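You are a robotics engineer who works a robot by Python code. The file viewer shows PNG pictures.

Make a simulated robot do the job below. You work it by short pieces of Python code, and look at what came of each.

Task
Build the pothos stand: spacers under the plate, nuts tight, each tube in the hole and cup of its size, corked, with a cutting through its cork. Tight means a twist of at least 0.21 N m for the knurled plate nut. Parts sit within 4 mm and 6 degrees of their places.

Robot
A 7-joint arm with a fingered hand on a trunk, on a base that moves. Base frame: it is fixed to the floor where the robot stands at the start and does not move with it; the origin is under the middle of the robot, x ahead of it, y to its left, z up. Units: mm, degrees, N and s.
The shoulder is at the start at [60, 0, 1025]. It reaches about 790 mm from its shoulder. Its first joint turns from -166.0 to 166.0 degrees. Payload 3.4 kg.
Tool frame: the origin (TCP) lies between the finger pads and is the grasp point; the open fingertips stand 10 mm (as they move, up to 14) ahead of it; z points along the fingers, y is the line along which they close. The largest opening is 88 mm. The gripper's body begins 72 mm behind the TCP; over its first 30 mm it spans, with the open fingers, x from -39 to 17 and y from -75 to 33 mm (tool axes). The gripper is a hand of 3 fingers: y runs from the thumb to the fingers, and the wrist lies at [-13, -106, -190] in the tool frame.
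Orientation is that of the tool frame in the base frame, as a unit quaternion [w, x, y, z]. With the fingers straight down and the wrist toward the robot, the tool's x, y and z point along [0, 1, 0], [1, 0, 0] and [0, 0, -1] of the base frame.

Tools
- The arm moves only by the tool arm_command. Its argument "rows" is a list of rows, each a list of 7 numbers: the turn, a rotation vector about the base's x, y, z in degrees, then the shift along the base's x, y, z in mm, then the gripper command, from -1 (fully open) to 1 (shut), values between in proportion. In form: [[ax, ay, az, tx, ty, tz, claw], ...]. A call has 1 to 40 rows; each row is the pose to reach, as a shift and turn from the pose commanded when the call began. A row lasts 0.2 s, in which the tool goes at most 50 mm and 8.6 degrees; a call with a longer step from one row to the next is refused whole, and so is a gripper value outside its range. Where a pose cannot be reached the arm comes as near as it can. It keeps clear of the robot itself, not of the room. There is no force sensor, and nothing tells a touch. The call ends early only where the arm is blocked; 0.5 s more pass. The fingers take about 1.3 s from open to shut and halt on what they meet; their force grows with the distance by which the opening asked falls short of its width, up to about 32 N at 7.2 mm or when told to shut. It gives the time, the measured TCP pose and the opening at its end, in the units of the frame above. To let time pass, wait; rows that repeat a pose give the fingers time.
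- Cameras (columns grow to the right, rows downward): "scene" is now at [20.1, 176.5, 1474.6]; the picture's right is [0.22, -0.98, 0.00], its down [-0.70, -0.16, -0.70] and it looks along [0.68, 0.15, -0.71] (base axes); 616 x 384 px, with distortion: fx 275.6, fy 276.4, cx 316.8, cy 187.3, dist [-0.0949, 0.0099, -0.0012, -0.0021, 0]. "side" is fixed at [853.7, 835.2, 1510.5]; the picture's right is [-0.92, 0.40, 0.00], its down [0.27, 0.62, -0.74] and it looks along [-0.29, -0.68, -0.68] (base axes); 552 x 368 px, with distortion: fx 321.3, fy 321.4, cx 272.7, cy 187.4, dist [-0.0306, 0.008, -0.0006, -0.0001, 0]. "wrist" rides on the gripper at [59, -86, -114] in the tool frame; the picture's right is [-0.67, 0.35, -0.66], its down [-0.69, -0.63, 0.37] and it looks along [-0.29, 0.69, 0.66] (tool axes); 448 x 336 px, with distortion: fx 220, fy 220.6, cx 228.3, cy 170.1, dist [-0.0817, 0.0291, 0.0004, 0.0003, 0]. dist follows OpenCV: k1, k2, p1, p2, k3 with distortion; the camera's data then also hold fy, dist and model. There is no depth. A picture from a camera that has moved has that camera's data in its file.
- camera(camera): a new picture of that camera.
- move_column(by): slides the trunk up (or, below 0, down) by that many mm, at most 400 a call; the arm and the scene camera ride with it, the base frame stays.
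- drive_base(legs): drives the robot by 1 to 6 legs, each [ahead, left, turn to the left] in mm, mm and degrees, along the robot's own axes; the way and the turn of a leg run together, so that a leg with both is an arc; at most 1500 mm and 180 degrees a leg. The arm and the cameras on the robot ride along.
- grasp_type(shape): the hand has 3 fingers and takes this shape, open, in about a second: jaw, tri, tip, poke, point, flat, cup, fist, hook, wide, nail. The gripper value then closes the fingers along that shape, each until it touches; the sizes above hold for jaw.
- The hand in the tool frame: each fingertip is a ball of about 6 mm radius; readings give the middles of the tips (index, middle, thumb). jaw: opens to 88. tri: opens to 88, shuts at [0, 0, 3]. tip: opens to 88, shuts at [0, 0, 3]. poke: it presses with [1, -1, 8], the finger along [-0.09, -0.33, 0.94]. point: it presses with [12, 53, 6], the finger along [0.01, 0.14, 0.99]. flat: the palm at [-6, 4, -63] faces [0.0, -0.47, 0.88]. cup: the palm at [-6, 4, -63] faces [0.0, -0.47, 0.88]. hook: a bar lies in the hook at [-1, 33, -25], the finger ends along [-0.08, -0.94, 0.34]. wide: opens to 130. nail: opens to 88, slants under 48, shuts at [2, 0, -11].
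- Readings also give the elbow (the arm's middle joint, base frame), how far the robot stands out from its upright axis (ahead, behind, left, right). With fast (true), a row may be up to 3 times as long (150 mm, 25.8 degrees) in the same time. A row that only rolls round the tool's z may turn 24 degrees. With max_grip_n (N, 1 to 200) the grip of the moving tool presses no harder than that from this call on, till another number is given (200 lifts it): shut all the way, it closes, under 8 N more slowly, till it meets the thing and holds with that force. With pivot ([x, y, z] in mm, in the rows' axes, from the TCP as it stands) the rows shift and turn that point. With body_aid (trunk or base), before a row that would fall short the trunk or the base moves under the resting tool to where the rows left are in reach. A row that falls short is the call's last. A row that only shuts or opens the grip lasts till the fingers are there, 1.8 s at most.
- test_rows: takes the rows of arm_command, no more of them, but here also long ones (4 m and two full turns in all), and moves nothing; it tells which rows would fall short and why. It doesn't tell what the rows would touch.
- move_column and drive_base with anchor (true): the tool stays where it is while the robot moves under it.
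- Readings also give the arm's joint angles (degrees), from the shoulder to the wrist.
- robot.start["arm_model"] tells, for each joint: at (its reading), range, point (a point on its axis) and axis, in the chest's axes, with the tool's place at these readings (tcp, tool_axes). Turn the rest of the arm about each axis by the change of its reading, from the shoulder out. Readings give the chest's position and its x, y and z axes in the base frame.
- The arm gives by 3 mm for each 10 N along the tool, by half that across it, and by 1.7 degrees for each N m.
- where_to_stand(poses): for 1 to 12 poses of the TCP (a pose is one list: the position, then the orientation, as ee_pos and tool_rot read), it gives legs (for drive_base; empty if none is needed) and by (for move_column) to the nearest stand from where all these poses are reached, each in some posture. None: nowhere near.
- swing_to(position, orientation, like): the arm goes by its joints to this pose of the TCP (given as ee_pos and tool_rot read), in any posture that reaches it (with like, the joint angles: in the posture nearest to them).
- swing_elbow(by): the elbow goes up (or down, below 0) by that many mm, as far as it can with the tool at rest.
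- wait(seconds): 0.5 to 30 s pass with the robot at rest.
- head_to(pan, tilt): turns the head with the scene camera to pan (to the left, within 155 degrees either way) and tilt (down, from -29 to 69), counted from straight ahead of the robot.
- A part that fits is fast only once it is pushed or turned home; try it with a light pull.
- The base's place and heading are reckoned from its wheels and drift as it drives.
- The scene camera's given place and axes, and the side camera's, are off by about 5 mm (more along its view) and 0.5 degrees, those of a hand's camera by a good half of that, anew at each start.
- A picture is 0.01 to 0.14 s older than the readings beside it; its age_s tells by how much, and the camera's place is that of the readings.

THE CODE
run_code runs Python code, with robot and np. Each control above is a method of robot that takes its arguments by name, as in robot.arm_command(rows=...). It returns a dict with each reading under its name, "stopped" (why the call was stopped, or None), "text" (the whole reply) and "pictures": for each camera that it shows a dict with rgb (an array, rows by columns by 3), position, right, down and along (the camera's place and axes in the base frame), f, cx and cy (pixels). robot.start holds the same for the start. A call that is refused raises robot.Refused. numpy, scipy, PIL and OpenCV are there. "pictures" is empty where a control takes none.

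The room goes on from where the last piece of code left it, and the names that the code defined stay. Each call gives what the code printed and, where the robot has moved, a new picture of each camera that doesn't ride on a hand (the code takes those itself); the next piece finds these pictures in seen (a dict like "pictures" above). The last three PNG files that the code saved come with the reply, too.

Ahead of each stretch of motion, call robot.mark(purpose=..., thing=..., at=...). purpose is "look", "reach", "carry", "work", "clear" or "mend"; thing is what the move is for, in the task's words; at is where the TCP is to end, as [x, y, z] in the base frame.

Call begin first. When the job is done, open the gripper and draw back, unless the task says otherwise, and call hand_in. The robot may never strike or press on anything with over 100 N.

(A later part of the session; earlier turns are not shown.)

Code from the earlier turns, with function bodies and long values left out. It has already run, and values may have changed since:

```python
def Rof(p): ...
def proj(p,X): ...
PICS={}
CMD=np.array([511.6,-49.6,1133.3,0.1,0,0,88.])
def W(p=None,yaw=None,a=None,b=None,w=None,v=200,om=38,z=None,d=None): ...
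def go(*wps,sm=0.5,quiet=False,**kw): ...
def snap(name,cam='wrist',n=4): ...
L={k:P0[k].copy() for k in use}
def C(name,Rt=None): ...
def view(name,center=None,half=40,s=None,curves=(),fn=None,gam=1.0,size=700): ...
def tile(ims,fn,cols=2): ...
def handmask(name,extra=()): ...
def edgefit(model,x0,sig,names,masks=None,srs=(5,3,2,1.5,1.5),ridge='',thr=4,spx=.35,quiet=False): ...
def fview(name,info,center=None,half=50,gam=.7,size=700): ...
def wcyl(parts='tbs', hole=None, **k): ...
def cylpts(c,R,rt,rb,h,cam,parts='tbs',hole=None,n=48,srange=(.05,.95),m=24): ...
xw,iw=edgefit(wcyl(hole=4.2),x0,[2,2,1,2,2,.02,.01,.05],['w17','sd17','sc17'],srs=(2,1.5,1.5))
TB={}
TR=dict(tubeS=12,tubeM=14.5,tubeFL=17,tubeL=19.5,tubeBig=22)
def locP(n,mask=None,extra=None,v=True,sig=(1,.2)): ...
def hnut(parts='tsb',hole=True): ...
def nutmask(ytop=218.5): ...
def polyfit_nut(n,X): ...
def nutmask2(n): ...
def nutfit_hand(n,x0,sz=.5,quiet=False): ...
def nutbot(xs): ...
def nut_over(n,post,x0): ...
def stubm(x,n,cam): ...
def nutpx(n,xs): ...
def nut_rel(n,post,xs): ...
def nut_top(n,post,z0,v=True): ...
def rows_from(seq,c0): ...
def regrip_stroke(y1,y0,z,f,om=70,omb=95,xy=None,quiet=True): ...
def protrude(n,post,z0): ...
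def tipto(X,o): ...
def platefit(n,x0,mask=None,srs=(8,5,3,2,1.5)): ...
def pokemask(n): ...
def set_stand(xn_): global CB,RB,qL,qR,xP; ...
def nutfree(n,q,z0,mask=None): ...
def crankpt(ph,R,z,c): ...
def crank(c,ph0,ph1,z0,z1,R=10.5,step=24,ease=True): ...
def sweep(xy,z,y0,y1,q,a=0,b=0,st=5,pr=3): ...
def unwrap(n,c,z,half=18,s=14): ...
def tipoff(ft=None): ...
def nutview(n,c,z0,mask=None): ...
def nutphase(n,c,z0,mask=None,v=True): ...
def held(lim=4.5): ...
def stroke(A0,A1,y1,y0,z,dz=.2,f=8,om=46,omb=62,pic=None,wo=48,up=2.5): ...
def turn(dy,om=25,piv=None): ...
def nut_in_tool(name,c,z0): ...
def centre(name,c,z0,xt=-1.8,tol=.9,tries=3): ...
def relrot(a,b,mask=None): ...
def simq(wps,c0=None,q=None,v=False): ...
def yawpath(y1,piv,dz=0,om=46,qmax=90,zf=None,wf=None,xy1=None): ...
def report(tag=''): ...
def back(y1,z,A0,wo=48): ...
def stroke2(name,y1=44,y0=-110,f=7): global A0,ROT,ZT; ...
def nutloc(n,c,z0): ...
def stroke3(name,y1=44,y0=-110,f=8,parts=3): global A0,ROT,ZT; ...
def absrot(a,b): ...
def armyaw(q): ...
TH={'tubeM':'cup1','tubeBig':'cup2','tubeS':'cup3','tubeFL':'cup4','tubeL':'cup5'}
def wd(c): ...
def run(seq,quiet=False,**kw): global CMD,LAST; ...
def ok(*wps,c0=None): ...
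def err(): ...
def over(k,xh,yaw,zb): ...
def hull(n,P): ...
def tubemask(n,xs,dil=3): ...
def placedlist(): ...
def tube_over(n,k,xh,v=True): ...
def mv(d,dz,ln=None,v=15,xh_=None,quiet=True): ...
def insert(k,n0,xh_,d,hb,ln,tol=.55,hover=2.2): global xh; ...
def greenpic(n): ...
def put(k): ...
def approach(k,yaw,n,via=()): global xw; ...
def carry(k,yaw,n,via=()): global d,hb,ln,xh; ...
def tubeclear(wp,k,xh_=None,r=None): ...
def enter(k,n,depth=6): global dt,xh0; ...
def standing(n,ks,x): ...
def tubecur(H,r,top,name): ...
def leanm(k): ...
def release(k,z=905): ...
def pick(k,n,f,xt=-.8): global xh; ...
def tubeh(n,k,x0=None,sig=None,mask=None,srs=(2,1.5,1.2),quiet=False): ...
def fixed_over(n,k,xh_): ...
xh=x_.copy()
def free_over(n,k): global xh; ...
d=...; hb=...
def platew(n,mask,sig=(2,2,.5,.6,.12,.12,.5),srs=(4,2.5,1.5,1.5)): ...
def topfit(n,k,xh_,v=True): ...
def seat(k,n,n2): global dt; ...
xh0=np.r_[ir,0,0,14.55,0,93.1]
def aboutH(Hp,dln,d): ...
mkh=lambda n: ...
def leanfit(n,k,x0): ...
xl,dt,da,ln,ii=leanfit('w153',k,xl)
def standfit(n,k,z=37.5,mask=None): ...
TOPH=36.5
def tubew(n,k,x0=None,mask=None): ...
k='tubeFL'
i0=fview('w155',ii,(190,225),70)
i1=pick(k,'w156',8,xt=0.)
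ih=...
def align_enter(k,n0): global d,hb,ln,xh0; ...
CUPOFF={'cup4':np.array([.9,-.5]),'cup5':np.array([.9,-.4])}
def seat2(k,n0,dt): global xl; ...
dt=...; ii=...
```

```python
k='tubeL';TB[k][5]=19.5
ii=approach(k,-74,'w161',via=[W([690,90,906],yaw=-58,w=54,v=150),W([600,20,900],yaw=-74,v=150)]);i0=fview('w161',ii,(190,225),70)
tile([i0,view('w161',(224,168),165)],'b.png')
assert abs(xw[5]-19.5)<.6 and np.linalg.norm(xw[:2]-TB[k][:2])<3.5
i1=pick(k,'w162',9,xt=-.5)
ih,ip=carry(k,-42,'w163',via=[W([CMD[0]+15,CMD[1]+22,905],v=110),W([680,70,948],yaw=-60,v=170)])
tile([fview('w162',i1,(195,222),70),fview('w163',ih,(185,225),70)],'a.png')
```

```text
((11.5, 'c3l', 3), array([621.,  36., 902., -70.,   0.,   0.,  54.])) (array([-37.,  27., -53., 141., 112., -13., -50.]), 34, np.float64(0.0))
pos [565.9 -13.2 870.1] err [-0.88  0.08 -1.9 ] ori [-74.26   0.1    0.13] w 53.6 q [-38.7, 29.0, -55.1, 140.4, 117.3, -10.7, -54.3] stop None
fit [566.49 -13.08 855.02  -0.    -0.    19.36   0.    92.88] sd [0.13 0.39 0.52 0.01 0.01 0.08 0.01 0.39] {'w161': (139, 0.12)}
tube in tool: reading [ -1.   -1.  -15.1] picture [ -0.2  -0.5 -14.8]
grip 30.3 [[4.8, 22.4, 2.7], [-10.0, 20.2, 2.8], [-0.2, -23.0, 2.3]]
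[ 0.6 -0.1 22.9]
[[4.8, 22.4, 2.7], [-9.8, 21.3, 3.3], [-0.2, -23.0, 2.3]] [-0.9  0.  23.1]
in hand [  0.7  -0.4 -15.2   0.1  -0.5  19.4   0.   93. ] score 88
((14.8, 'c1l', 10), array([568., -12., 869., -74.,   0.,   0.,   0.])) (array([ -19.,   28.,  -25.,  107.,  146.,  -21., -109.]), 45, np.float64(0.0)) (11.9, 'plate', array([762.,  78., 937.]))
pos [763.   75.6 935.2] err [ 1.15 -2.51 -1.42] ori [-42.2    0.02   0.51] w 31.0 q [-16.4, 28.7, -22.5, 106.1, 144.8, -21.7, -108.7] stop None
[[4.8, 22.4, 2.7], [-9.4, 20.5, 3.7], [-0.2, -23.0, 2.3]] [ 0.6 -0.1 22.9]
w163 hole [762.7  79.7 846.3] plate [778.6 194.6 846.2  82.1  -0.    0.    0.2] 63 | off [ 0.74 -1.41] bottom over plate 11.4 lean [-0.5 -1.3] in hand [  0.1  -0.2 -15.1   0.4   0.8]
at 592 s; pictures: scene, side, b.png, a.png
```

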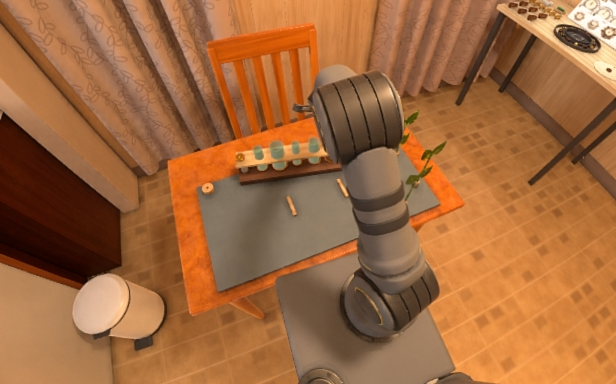

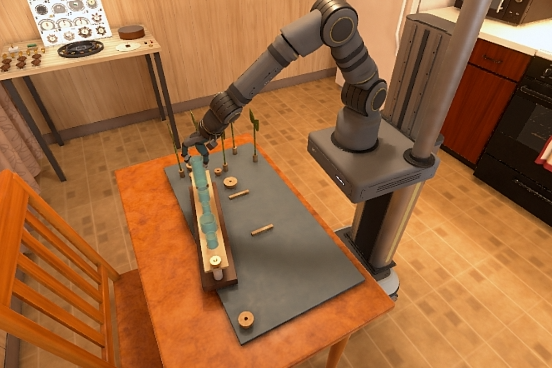

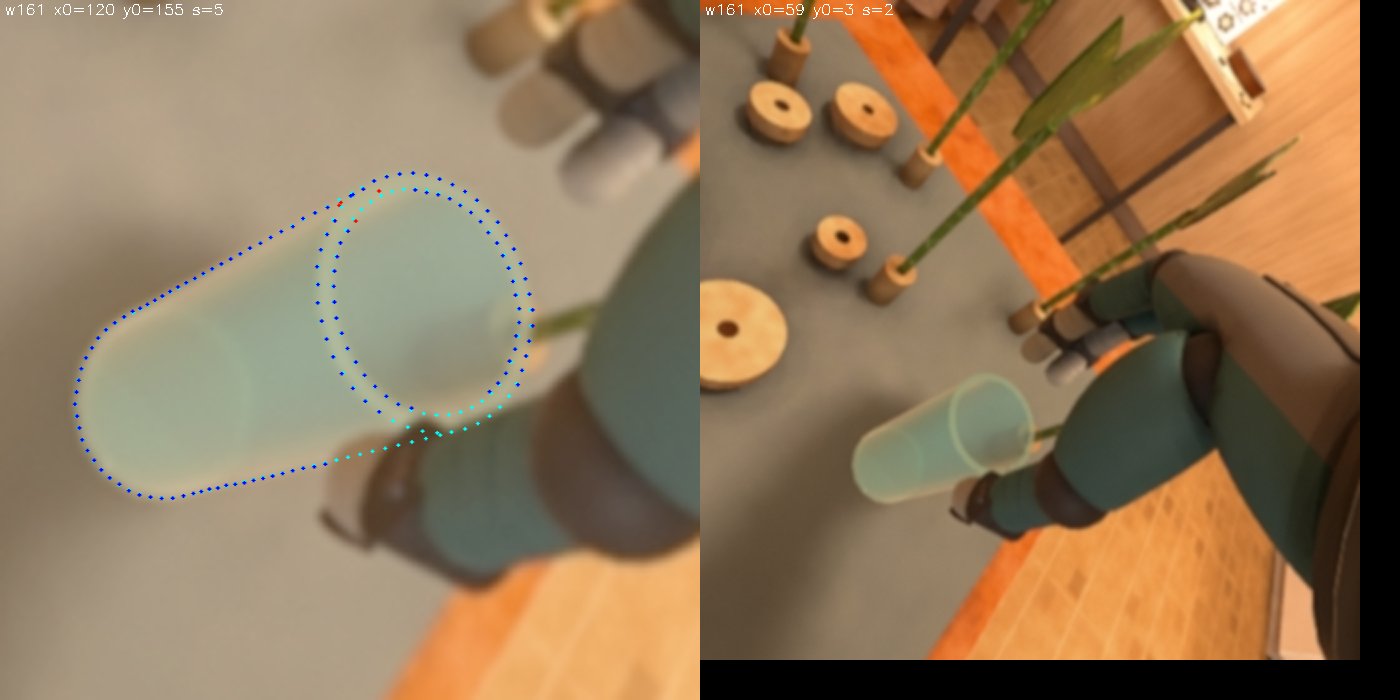

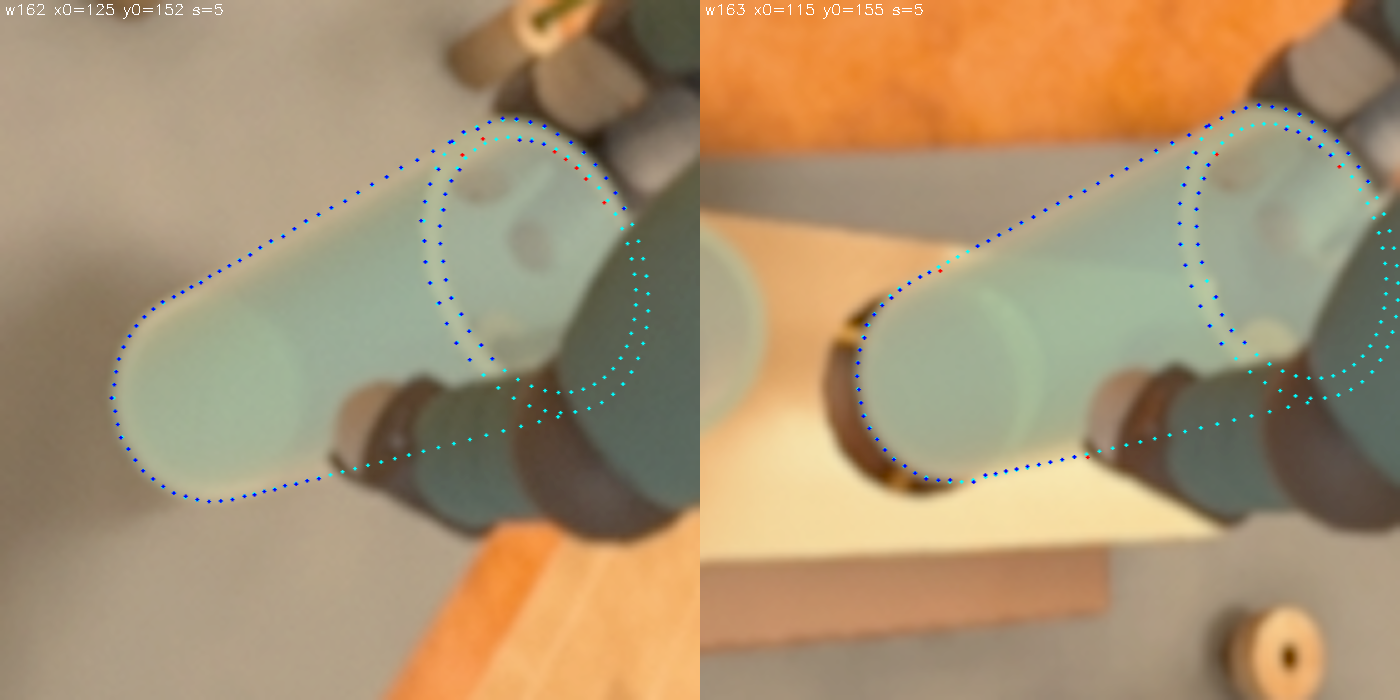

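```python
dt=align_enter(k,'w164')
assert dt[2]<88.5
dt=seat2(k,'w165',dt)
if dt[2]<38.6:
    run(release(k,z=906));snap('w166',n=3);dt,ii=standfit('w166',k);tile([fview('w166',ii,(200,222),55)],'b.png',1)
```

```text
in hand [  1.4  -2.  -16.8   1.1   1.2  19.3  -0.   93.1] score 74
[ 0.6 -0.1 22.9]
w164_0 hole [761.8  78.9 846.1] off [-0.5  4.3  7.6] lean [ 0.2 -0.7]
in hand [  1.   -1.  -15.7  -0.2   0.8  19.2  -0.   93.1] score 79
[ 0.6 -0.1 22.9]
w164_1 hole [762.7  79.9 846. ] off [ 1.1 -2.8  5.7] lean [-0.6  0.6]
in hand [  0.8  -0.7 -15.4  -0.1   0.8  19.2  -0.   93.1] score 78
[ 0.6 -0.1 22.9]
code16:10: RuntimeWarning: invalid value encountered in cast
  return lambda u:M[np.clip(np.round(u[:,1]).astype(int),0,M.shape[0]-1),np.clip(np.round(u[:,0]).astype(int),0,M.shape[1]-1)]==0
code43:7: RuntimeWarning: invalid value encountered in cast
  return lambda u:b(u)&(M[np.clip(np.round(u[:,1]).astype(int),0,M.shape[0]-1),np.clip(np.round(u[:,0]).astype(int),0,M.shape[1]-1)]==0)
w164_2 hole [762.2  79.9 846.3] off [ 1.4 -1.6  4.9] lean [-0.5  0.5]
Traceback (most recent call last):
  File "code189", line 2, in <module>
    dt=align_enter(k,'w164')
  File "code186", line 8, in align_enter
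    if np.linalg.norm(d)>1.6:tile(ims,'a.png');raise RuntimeError('not aligned')
                                               ^^^^^^^^^^^^^^^^^^^^^^^^^^^^^^^^^
RuntimeError: not aligned
at 594 s; pictures: scene, side, a.png
```

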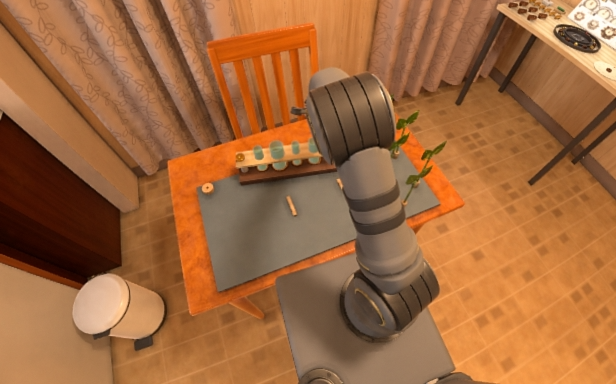

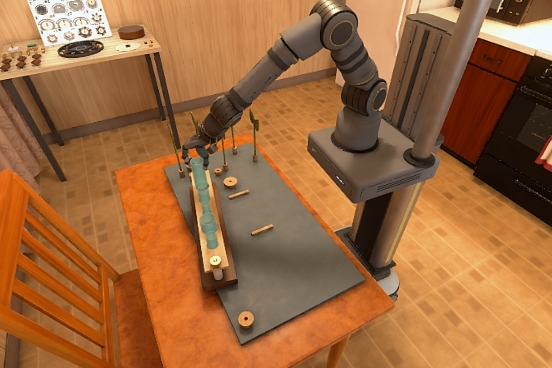

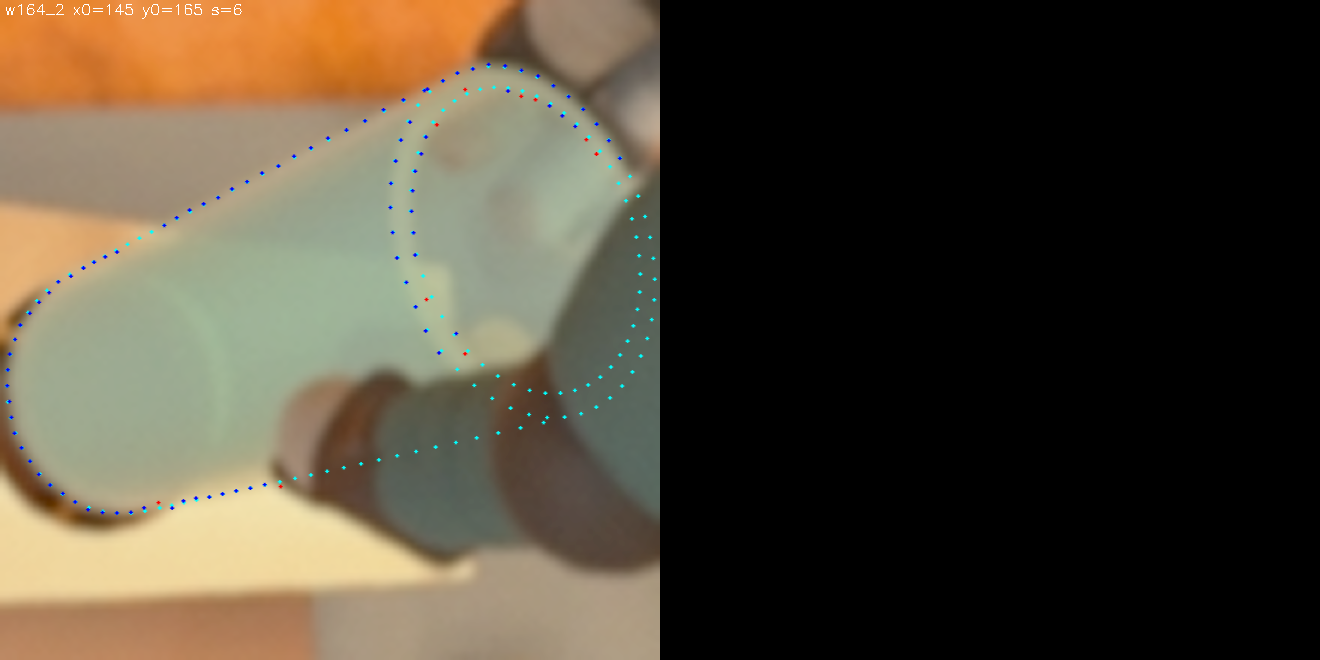

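```python
xh0=xh.copy();go(mv(d*.9,-1,v=10),mv(d*.9,2-hb,v=12),mv(d*.9,-hb-7,v=16),sm=.2,quiet=True);n='w164_in';snap(n,n=2);dt,ii,ip=topfit(n,k,xh0);tile([fview(n,ii,(200,220),60)],'c.png',1)
assert dt[2]<88.5
dt=seat2(k,'w165',dt)
if dt[2]<38.6:
    run(release(k,z=906));snap('w166',n=3);dt,ii=standfit('w166',k);tile([fview('w166',ii,(200,222),55)],'b.png',1)
```

```text
w164_in top-hole [-1.5  1.1 85.3] in hand [  0.1   0.1 -14.3] play [-0.2  0.2] hole [762.3  79.1 846.2] glare 0.2 err [ 0.3 -1.2 -2.4] score 57
code43:5: RuntimeWarning: invalid value encountered in cast
  P=np.asarray(P,float);u=proj(p,P) if P.shape[1]==3 else P;cv2.fillPoly(M,[np.round(u).astype(np.int32)],1)
w165a top-hole [-1.   1.5 46.8] axis at plate [-0.1  0.5] foot [ 0.7 -0.3] lean [-1.   1.1] hole [762.6  79.  846.1] in hand [  0.5   0.3 -14.3  -1.1   0.3] err [ 0.2 -0.4 -0.3]
w165b top-hole [ 0.   0.8 36.3] axis at plate [-0.3  2.5] foot [-0.8  4.8] lean [ 0.5 -2.5] hole [761.4  79.2 846. ] in hand [  0.5   0.2 -14.7   2.    1.7] err [-0.5 -0.1  1.9]
open 50.6
pos [761.6  79.8 904.5] err [ 0.4  -0.27 -1.5 ] ori [-42.1    0.2   -0.16] w 50.6 q [-16.7, 33.0, -22.0, 106.3, 139.1, -19.1, -101.1] stop None
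w166 tubeL top-hole [-0.1  0.4 36.1] score 69 hole [762.5  78.9 845.9]
at 602 s; pictures: scene, side, c.png, a.png, b.png
```

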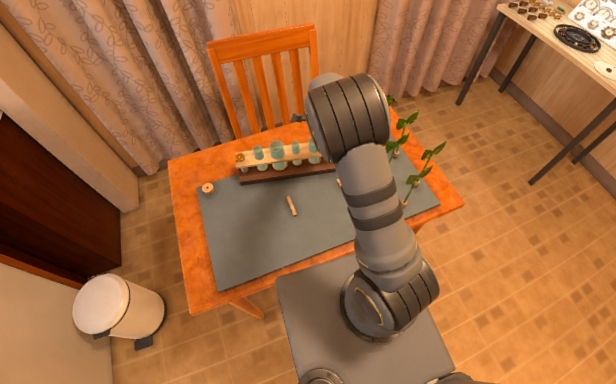

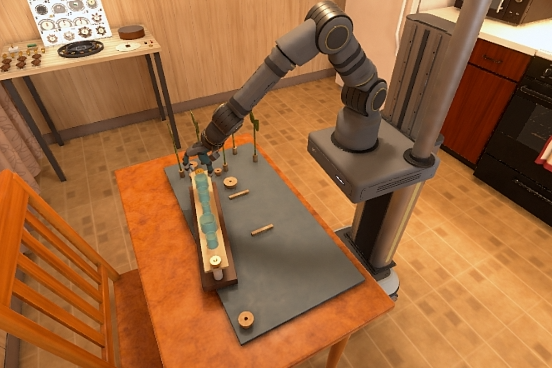

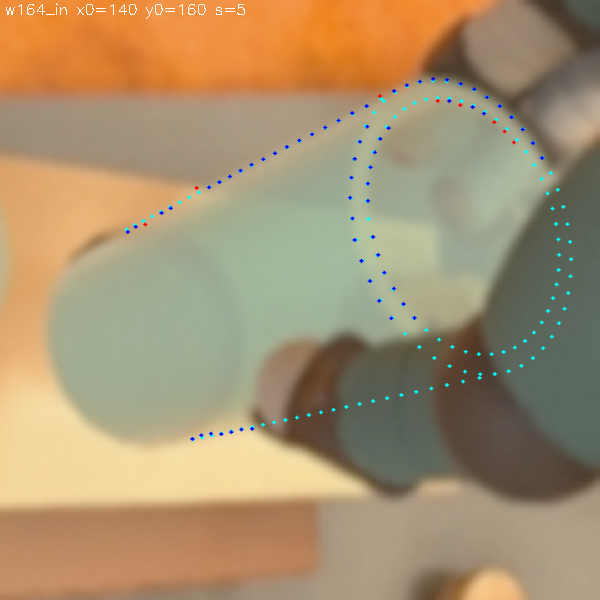

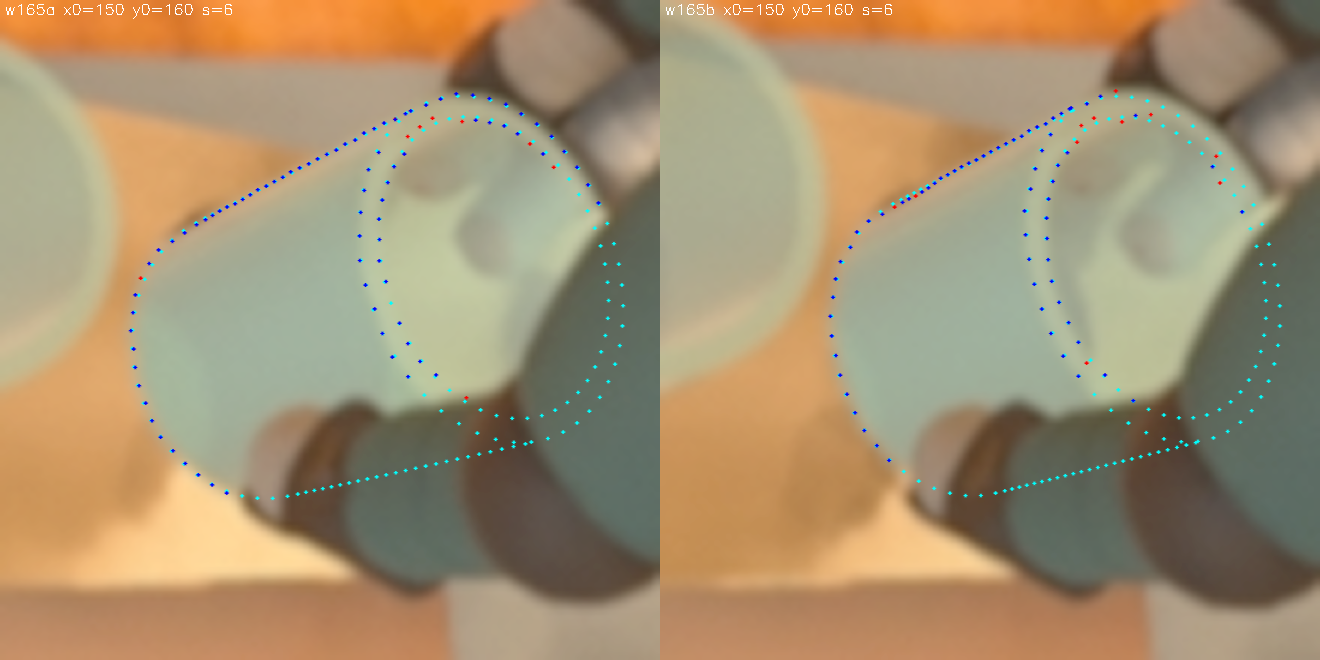

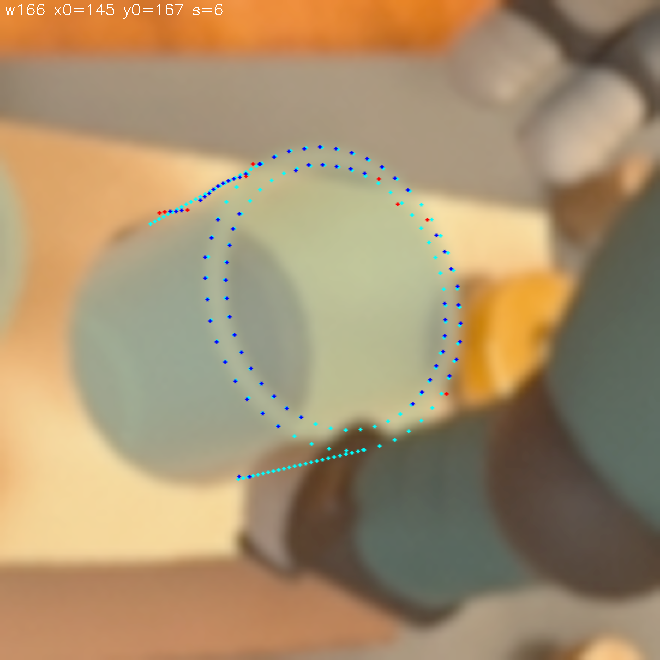

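```python
tile([view('w161',L['corkM'],22,size=500,gam=.8),view('w161',L['corkL'],22,size=500,gam=.8),view('w161',L['corkS'],22,size=500,gam=.8),view('w91',L['corkS'],30,size=500,gam=.8),view('w137',L['corkFL'],28,size=500,gam=.8),view('w122',L['corkBig'],28,size=500,gam=.8)],'a.png',3)
print({k:L[k].round(1) for k in L if 'cork' in k})
best=[]
for n,p in PICS.items():
    if p.get('cam')!='wrist' or 'ee_pos' not in p:continue
    try:pc=C(n)
    except Exception:continue
    for kk in('corkS','corkM','corkL','corkBig','corkFL'):
        v=L[kk]-pc['position'];z=v@Rof(pc)[:,2]
        if z<30:continue
        u=proj(pc,L[kk])[0]
        if 15<u[0]<433 and 15<u[1]<321 and handmask(n)(u[None])[0] and np.linalg.norm(v)/z<1.6:best.append((round(np.degrees(np.arcsin(-v[2]/np.linalg.norm(v)))),round(np.linalg.norm(v)),n,kk))
best.sort();print([b for b in best if b[1]<330][:25])
```

```text
{'corkFL': array([775.3, 497.4, 780.8]), 'corkBig': array([658.7,  19. , 780.6]), 'corkS': array([681.6, -55.3, 780.6]), 'corkM': array([766.1, -70.1, 780.6]), 'corkL': array([ 759.6, -126.1,  780.6])}
[(23, 320, 'w93', 'corkL'), (28, 223, 'w54', 'corkBig'), (30, 228, 'w55', 'corkBig'), (30, 228, 'w56', 'corkBig'), (30, 228, 'w57', 'corkBig'), (32, 230, 'w53', 'corkBig'), (33, 235, 'w91', 'corkS'), (33, 317, 'w162o', 'corkL'), (35, 278, 'w20', 'corkL'), (37, 287, 'w162o', 'corkM'), (38, 311, 'w107', 'corkL'), (38, 312, 'w104', 'corkL'), (38, 312, 'w105', 'corkL'), (38, 312, 'w106', 'corkL'), (39, 302, 'w81o', 'corkFL'), (39, 302, 'w82c', 'corkFL'), (39, 304, 'w81c', 'corkFL'), (39, 305, 'w107', 'corkS'), (39, 306, 'w103', 'corkS'), (39, 306, 'w104', 'corkS'), (39, 306, 'w105', 'corkS'), (39, 307, 'w106', 'corkS'), (39, 308, 'w101', 'corkS'), (39, 311, 'w103', 'corkL'), (39, 313, 'w101', 'corkL')]
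at 602 s; pictures: a.png
```

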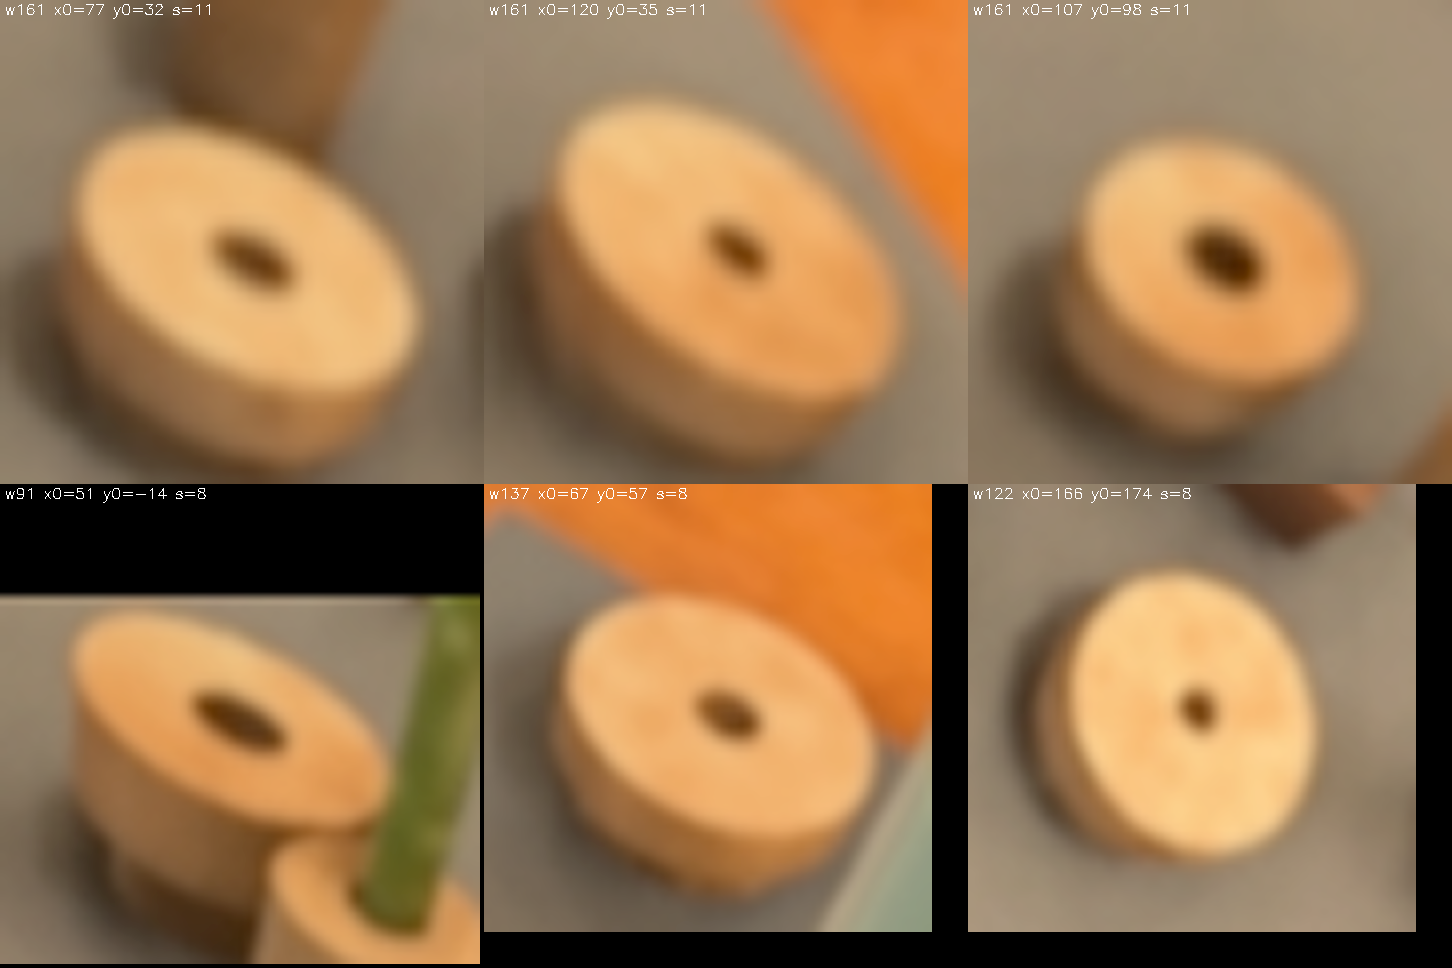

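```python
snap('sc167','scene');snap('sd167','side');snap('w167')
from PIL import Image
for n in ['sc167','sd167','w167']:
    im=Image.fromarray(np.clip(PICS[n]['rgb'],0,255).astype(np.uint8));im=im.resize((im.width*2,im.height*2),Image.LANCZOS);im.save(n+'.png')
```

```text
at 602 s; pictures: sc167.png, sd167.png, w167.png
```

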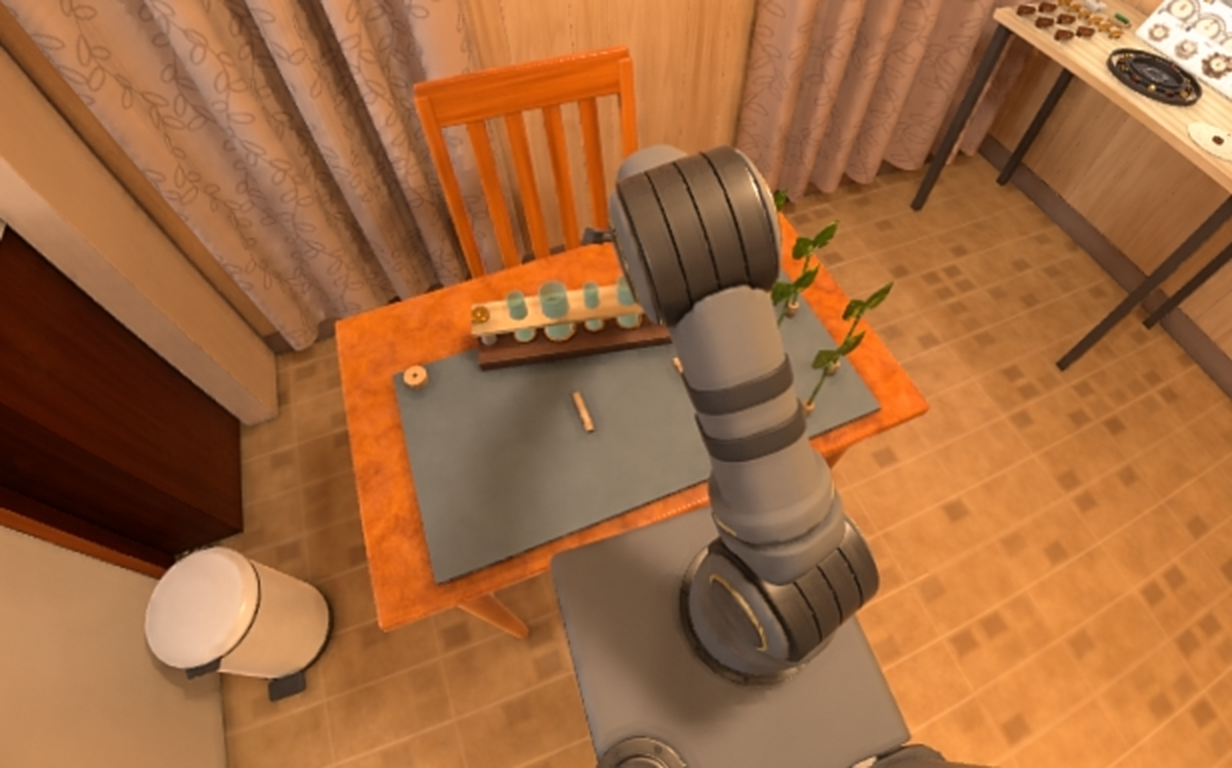

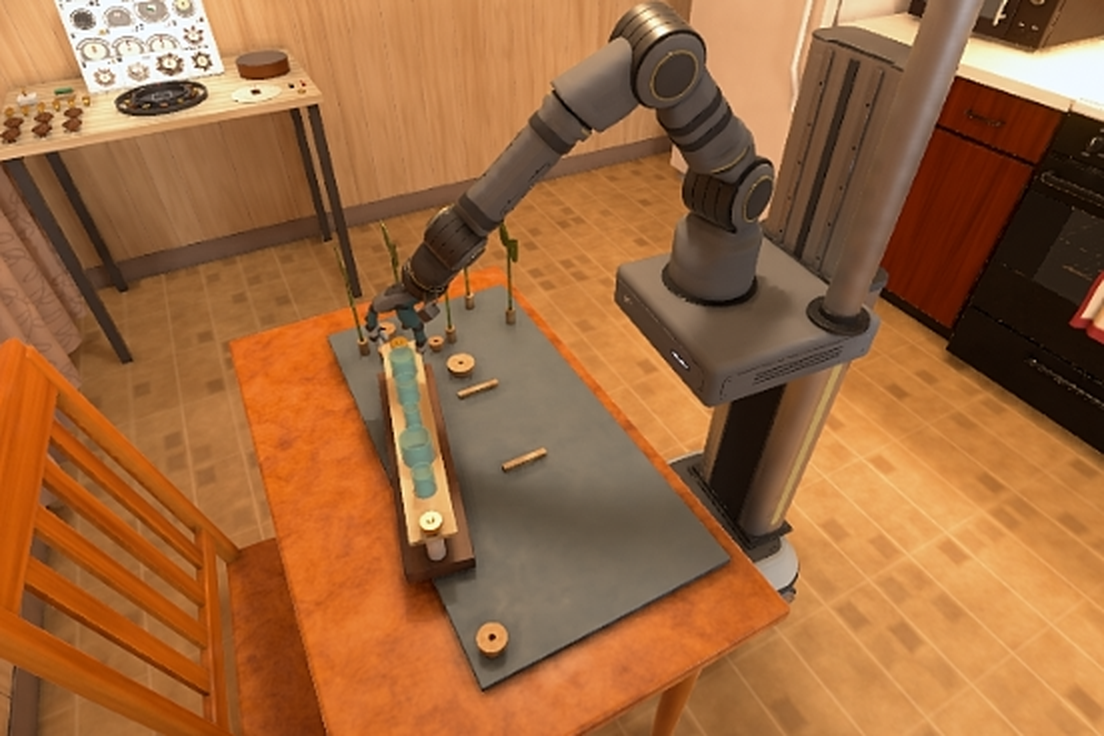

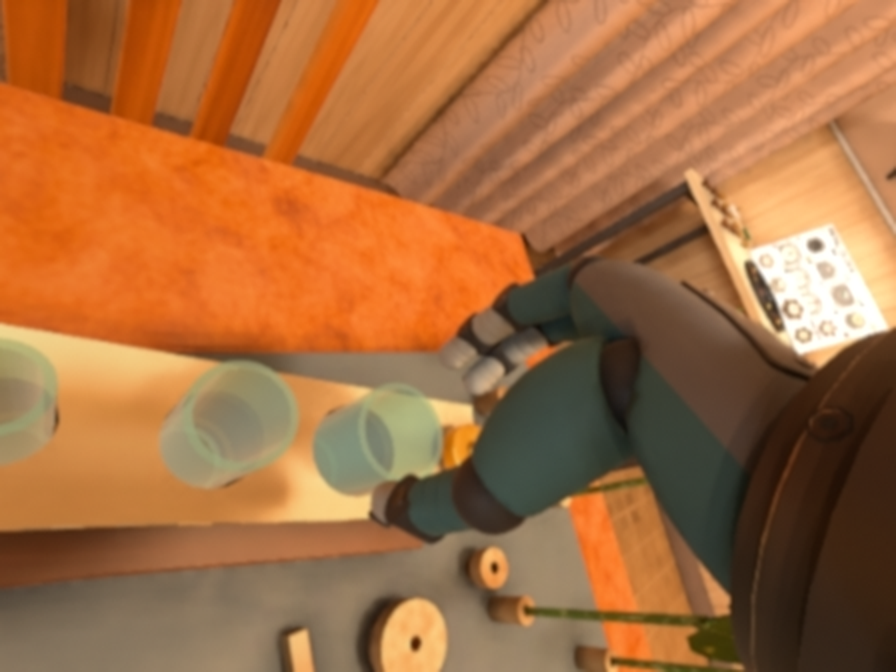

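```python
ims=[]
for k in ['corkBig','corkS','corkM','corkL','corkFL']:
    c=[]
    for n in PICS:
        p=C(n)
        if p.get('cam')!='wrist':continue
        X=L[k]-[0,0,10];v=X-p['position'];d=np.linalg.norm(v)
        if v@p['along']<.4*d:continue
        u=proj(p,X[None])[0]
        if not(15<u[0]<433 and 15<u[1]<321):continue
        if not handmask(n)(u[None])[0]:continue
        c.append((round(d),round(np.degrees(np.arcsin(-v[2]/d))),n))
    c.sort();print(k,c[:14],'low',sorted(c,key=lambda a:a[1])[:8])
```

```text
corkBig [(202, 87, 'w114o'), (203, 88, 'w114c'), (203, 88, 'w118'), (203, 88, 'w119'), (204, 84, 'w1200'), (204, 86, 'w1150'), (205, 64, 'w162o'), (227, 68, 'w124'), (228, 30, 'w54'), (230, 67, 'w162'), (232, 69, 'w123'), (233, 32, 'w55'), (233, 32, 'w56'), (233, 32, 'w57')] low [(477, 23, 'w138o'), (483, 25, 'w65'), (483, 25, 'w66'), (483, 25, 'w67'), (485, 25, 'w64'), (488, 26, 'w137'), (488, 26, 'w138'), (228, 30, 'w54')]
corkS [(241, 35, 'w91'), (246, 49, 'w162o'), (249, 33, 'w93'), (266, 53, 'w124'), (267, 53, 'w162'), (269, 53, 'w123'), (270, 53, 'w161'), (311, 41, 'w107'), (312, 41, 'w103'), (312, 41, 'w104'), (312, 41, 'w105'), (313, 41, 'w102'), (313, 41, 'w106'), (314, 41, 'w101')] low [(540, 22, 'w65'), (541, 22, 'w66'), (541, 22, 'w67'), (542, 22, 'w64'), (558, 22, 'w137'), (559, 22, 'w138'), (514, 24, 'w135'), (399, 25, 'w32')]
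corkM [(260, 51, 'w1201'), (262, 51, 'w1121'), (263, 50, 'w1202'), (263, 50, 'w121'), (269, 49, 'w110'), (270, 48, 'w1122'), (270, 48, 'w113'), (279, 47, 'w107'), (280, 47, 'w103'), (280, 47, 'w104'), (280, 47, 'w105'), (281, 47, 'w102'), (281, 47, 'w106'), (282, 47, 'w101')] low [(634, 13, 'w14'), (635, 13, 'w15'), (355, 20, 'w49'), (382, 22, 'w31'), (383, 22, 'w30'), (538, 22, 'w65'), (539, 22, 'w66'), (540, 22, 'w67')]
corkL [(284, 37, 'w20'), (315, 26, 'w91'), (317, 40, 'w107'), (318, 22, 'w92'), (318, 40, 'w103'), (318, 40, 'w104'), (318, 40, 'w105'), (319, 40, 'w102'), (319, 40, 'w106'), (320, 40, 'w101'), (322, 40, 'w100'), (322, 40, 'w98'), (322, 40, 'w99'), (323, 35, 'w162o')] low [(688, 12, 'w14'), (688, 12, 'w15'), (405, 17, 'w49'), (591, 20, 'w65'), (592, 20, 'w66'), (592, 20, 'w67'), (593, 20, 'w64'), (536, 21, 'w69')]
corkFL [(174, 56, 'w14'), (174, 56, 'w15'), (209, 62, 'w13'), (222, 57, 'w156o'), (233, 43, 'w11'), (244, 60, 'w156'), (249, 60, 'w155'), (250, 54, 'w89'), (250, 54, 'w90'), (258, 46, 'w138o'), (258, 51, 'w88'), (262, 51, 'w62'), (264, 52, 'w61'), (266, 49, 'w87')] low [(569, 39, 'w2'), (308, 41, 'w83c'), (309, 41, 'w81o'), (309, 41, 'w82c'), (310, 41, 'w77c'), (310, 41, 'w77o'), (310, 41, 'w81c'), (311, 41, 'w78c')]
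at 602 s; pictures: none, as the robot has not moved
```

```python
lst=[('w54','corkBig'),('w55','corkBig'),('w91','corkS'),('w49','corkM'),('w49','corkL'),('w91','corkL'),('w14','corkFL'),('w11','corkFL'),('w20','corkL')]
tile([view(n,L[k]-[0,0,9],half=32,size=448,gam=.7) for n,k in lst],'t.png',3)
```

```text
at 602 s; pictures: t.png
```

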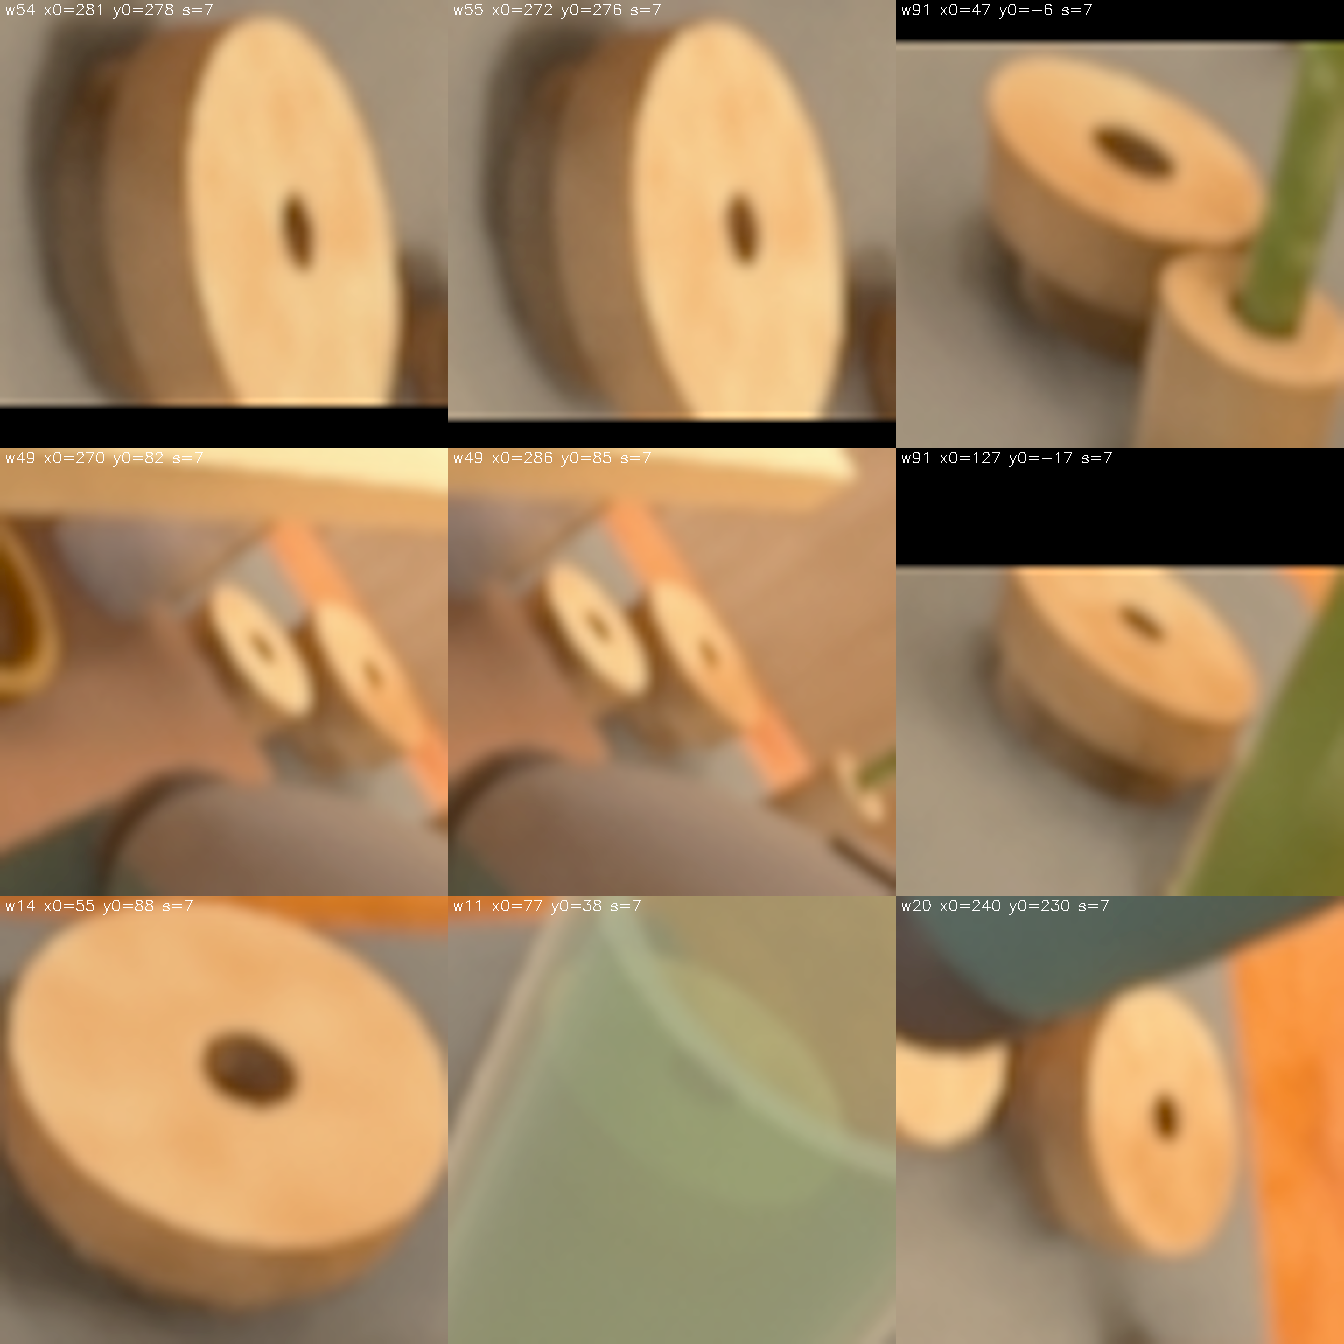

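```python
def corkpts(c,R,rh,hh,rp,ht,cam,hole=3.3,parts='tbsp'):
    a=[cylpts(c,R,rh,rh,hh,cam,''.join(q for q in parts if q in 'tubs'),hole,m=8)]
    if 'p' in parts:a.append(cylpts(c-R[:,2]*(ht-3),R,rp,rp,3,cam,'b'))
    return [np.concatenate(z) for z in zip(*a)]
wcork=lambda parts='tbsp':(lambda x,n,cam:corkpts(x[:3],np.eye(3),x[3],x[4],x[5],x[6],cam,x[7],parts))
ims=[]
for n,k,r in [('w54','corkBig',23.3),('w55','corkBig',23.3),('w91','corkS',13.1),('w93','corkS',13.1),('w91','corkL',20.7),('w14','corkFL',18.1)]:
    x,ii=edgefit(wcork('t'),[*L[k],r,10,r-4,20,3.3],[4,4,.5,.5,.01,.01,.01,.5],[n],srs=(5,3,1.5),quiet=True)
    x,ii=edgefit(wcork(),x,[1,1,.5,.3,2,1,2,.5],[n],srs=(2.5,1.5,1.2),thr=3)
    ims.append(fview(n,ii,L[k]-[0,0,9],40))
tile(ims,'t.png',3)
```

```text
fit [658.58  18.37 780.66  23.36  10.83  19.33  20.17   3.5 ] sd [0.35 0.57 0.35 0.12 0.14 0.28 0.33 0.15] {'w54': (101, 0.13)}
fit [659.33  18.39 780.67  23.38  10.87  19.01  20.92   3.49] sd [0.34 0.54 0.37 0.11 0.14 0.31 0.33 0.15] {'w55': (104, 0.09)}
fit [682.12 -55.12 780.63  13.08  11.1    9.14  21.24   3.63] sd [0.6  0.06 0.39 0.07 0.15 0.2  0.3  0.11] {'w91': (119, 0.15)}
fit [683.99 -54.82 780.66  13.04  11.25   9.08  21.09   3.58] sd [0.64 0.09 0.38 0.09 0.17 0.3  0.35 0.14] {'w93': (104, 0.12)}
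fit [ 760.09 -126.18  780.58   20.55   10.99   16.44   20.81    3.58] sd [0.71 0.21 0.34 0.13 0.17 0.3  0.3  0.23] {'w91': (109, 0.13)}
fit [775.72 497.22 780.82  18.09  11.12  16.3   15.17   3.83] sd [0.3  0.16 0.46 0.07 0.19 0.35 0.77 0.07] {'w14': (123, 0.11)}
at 602 s; pictures: t.png
```

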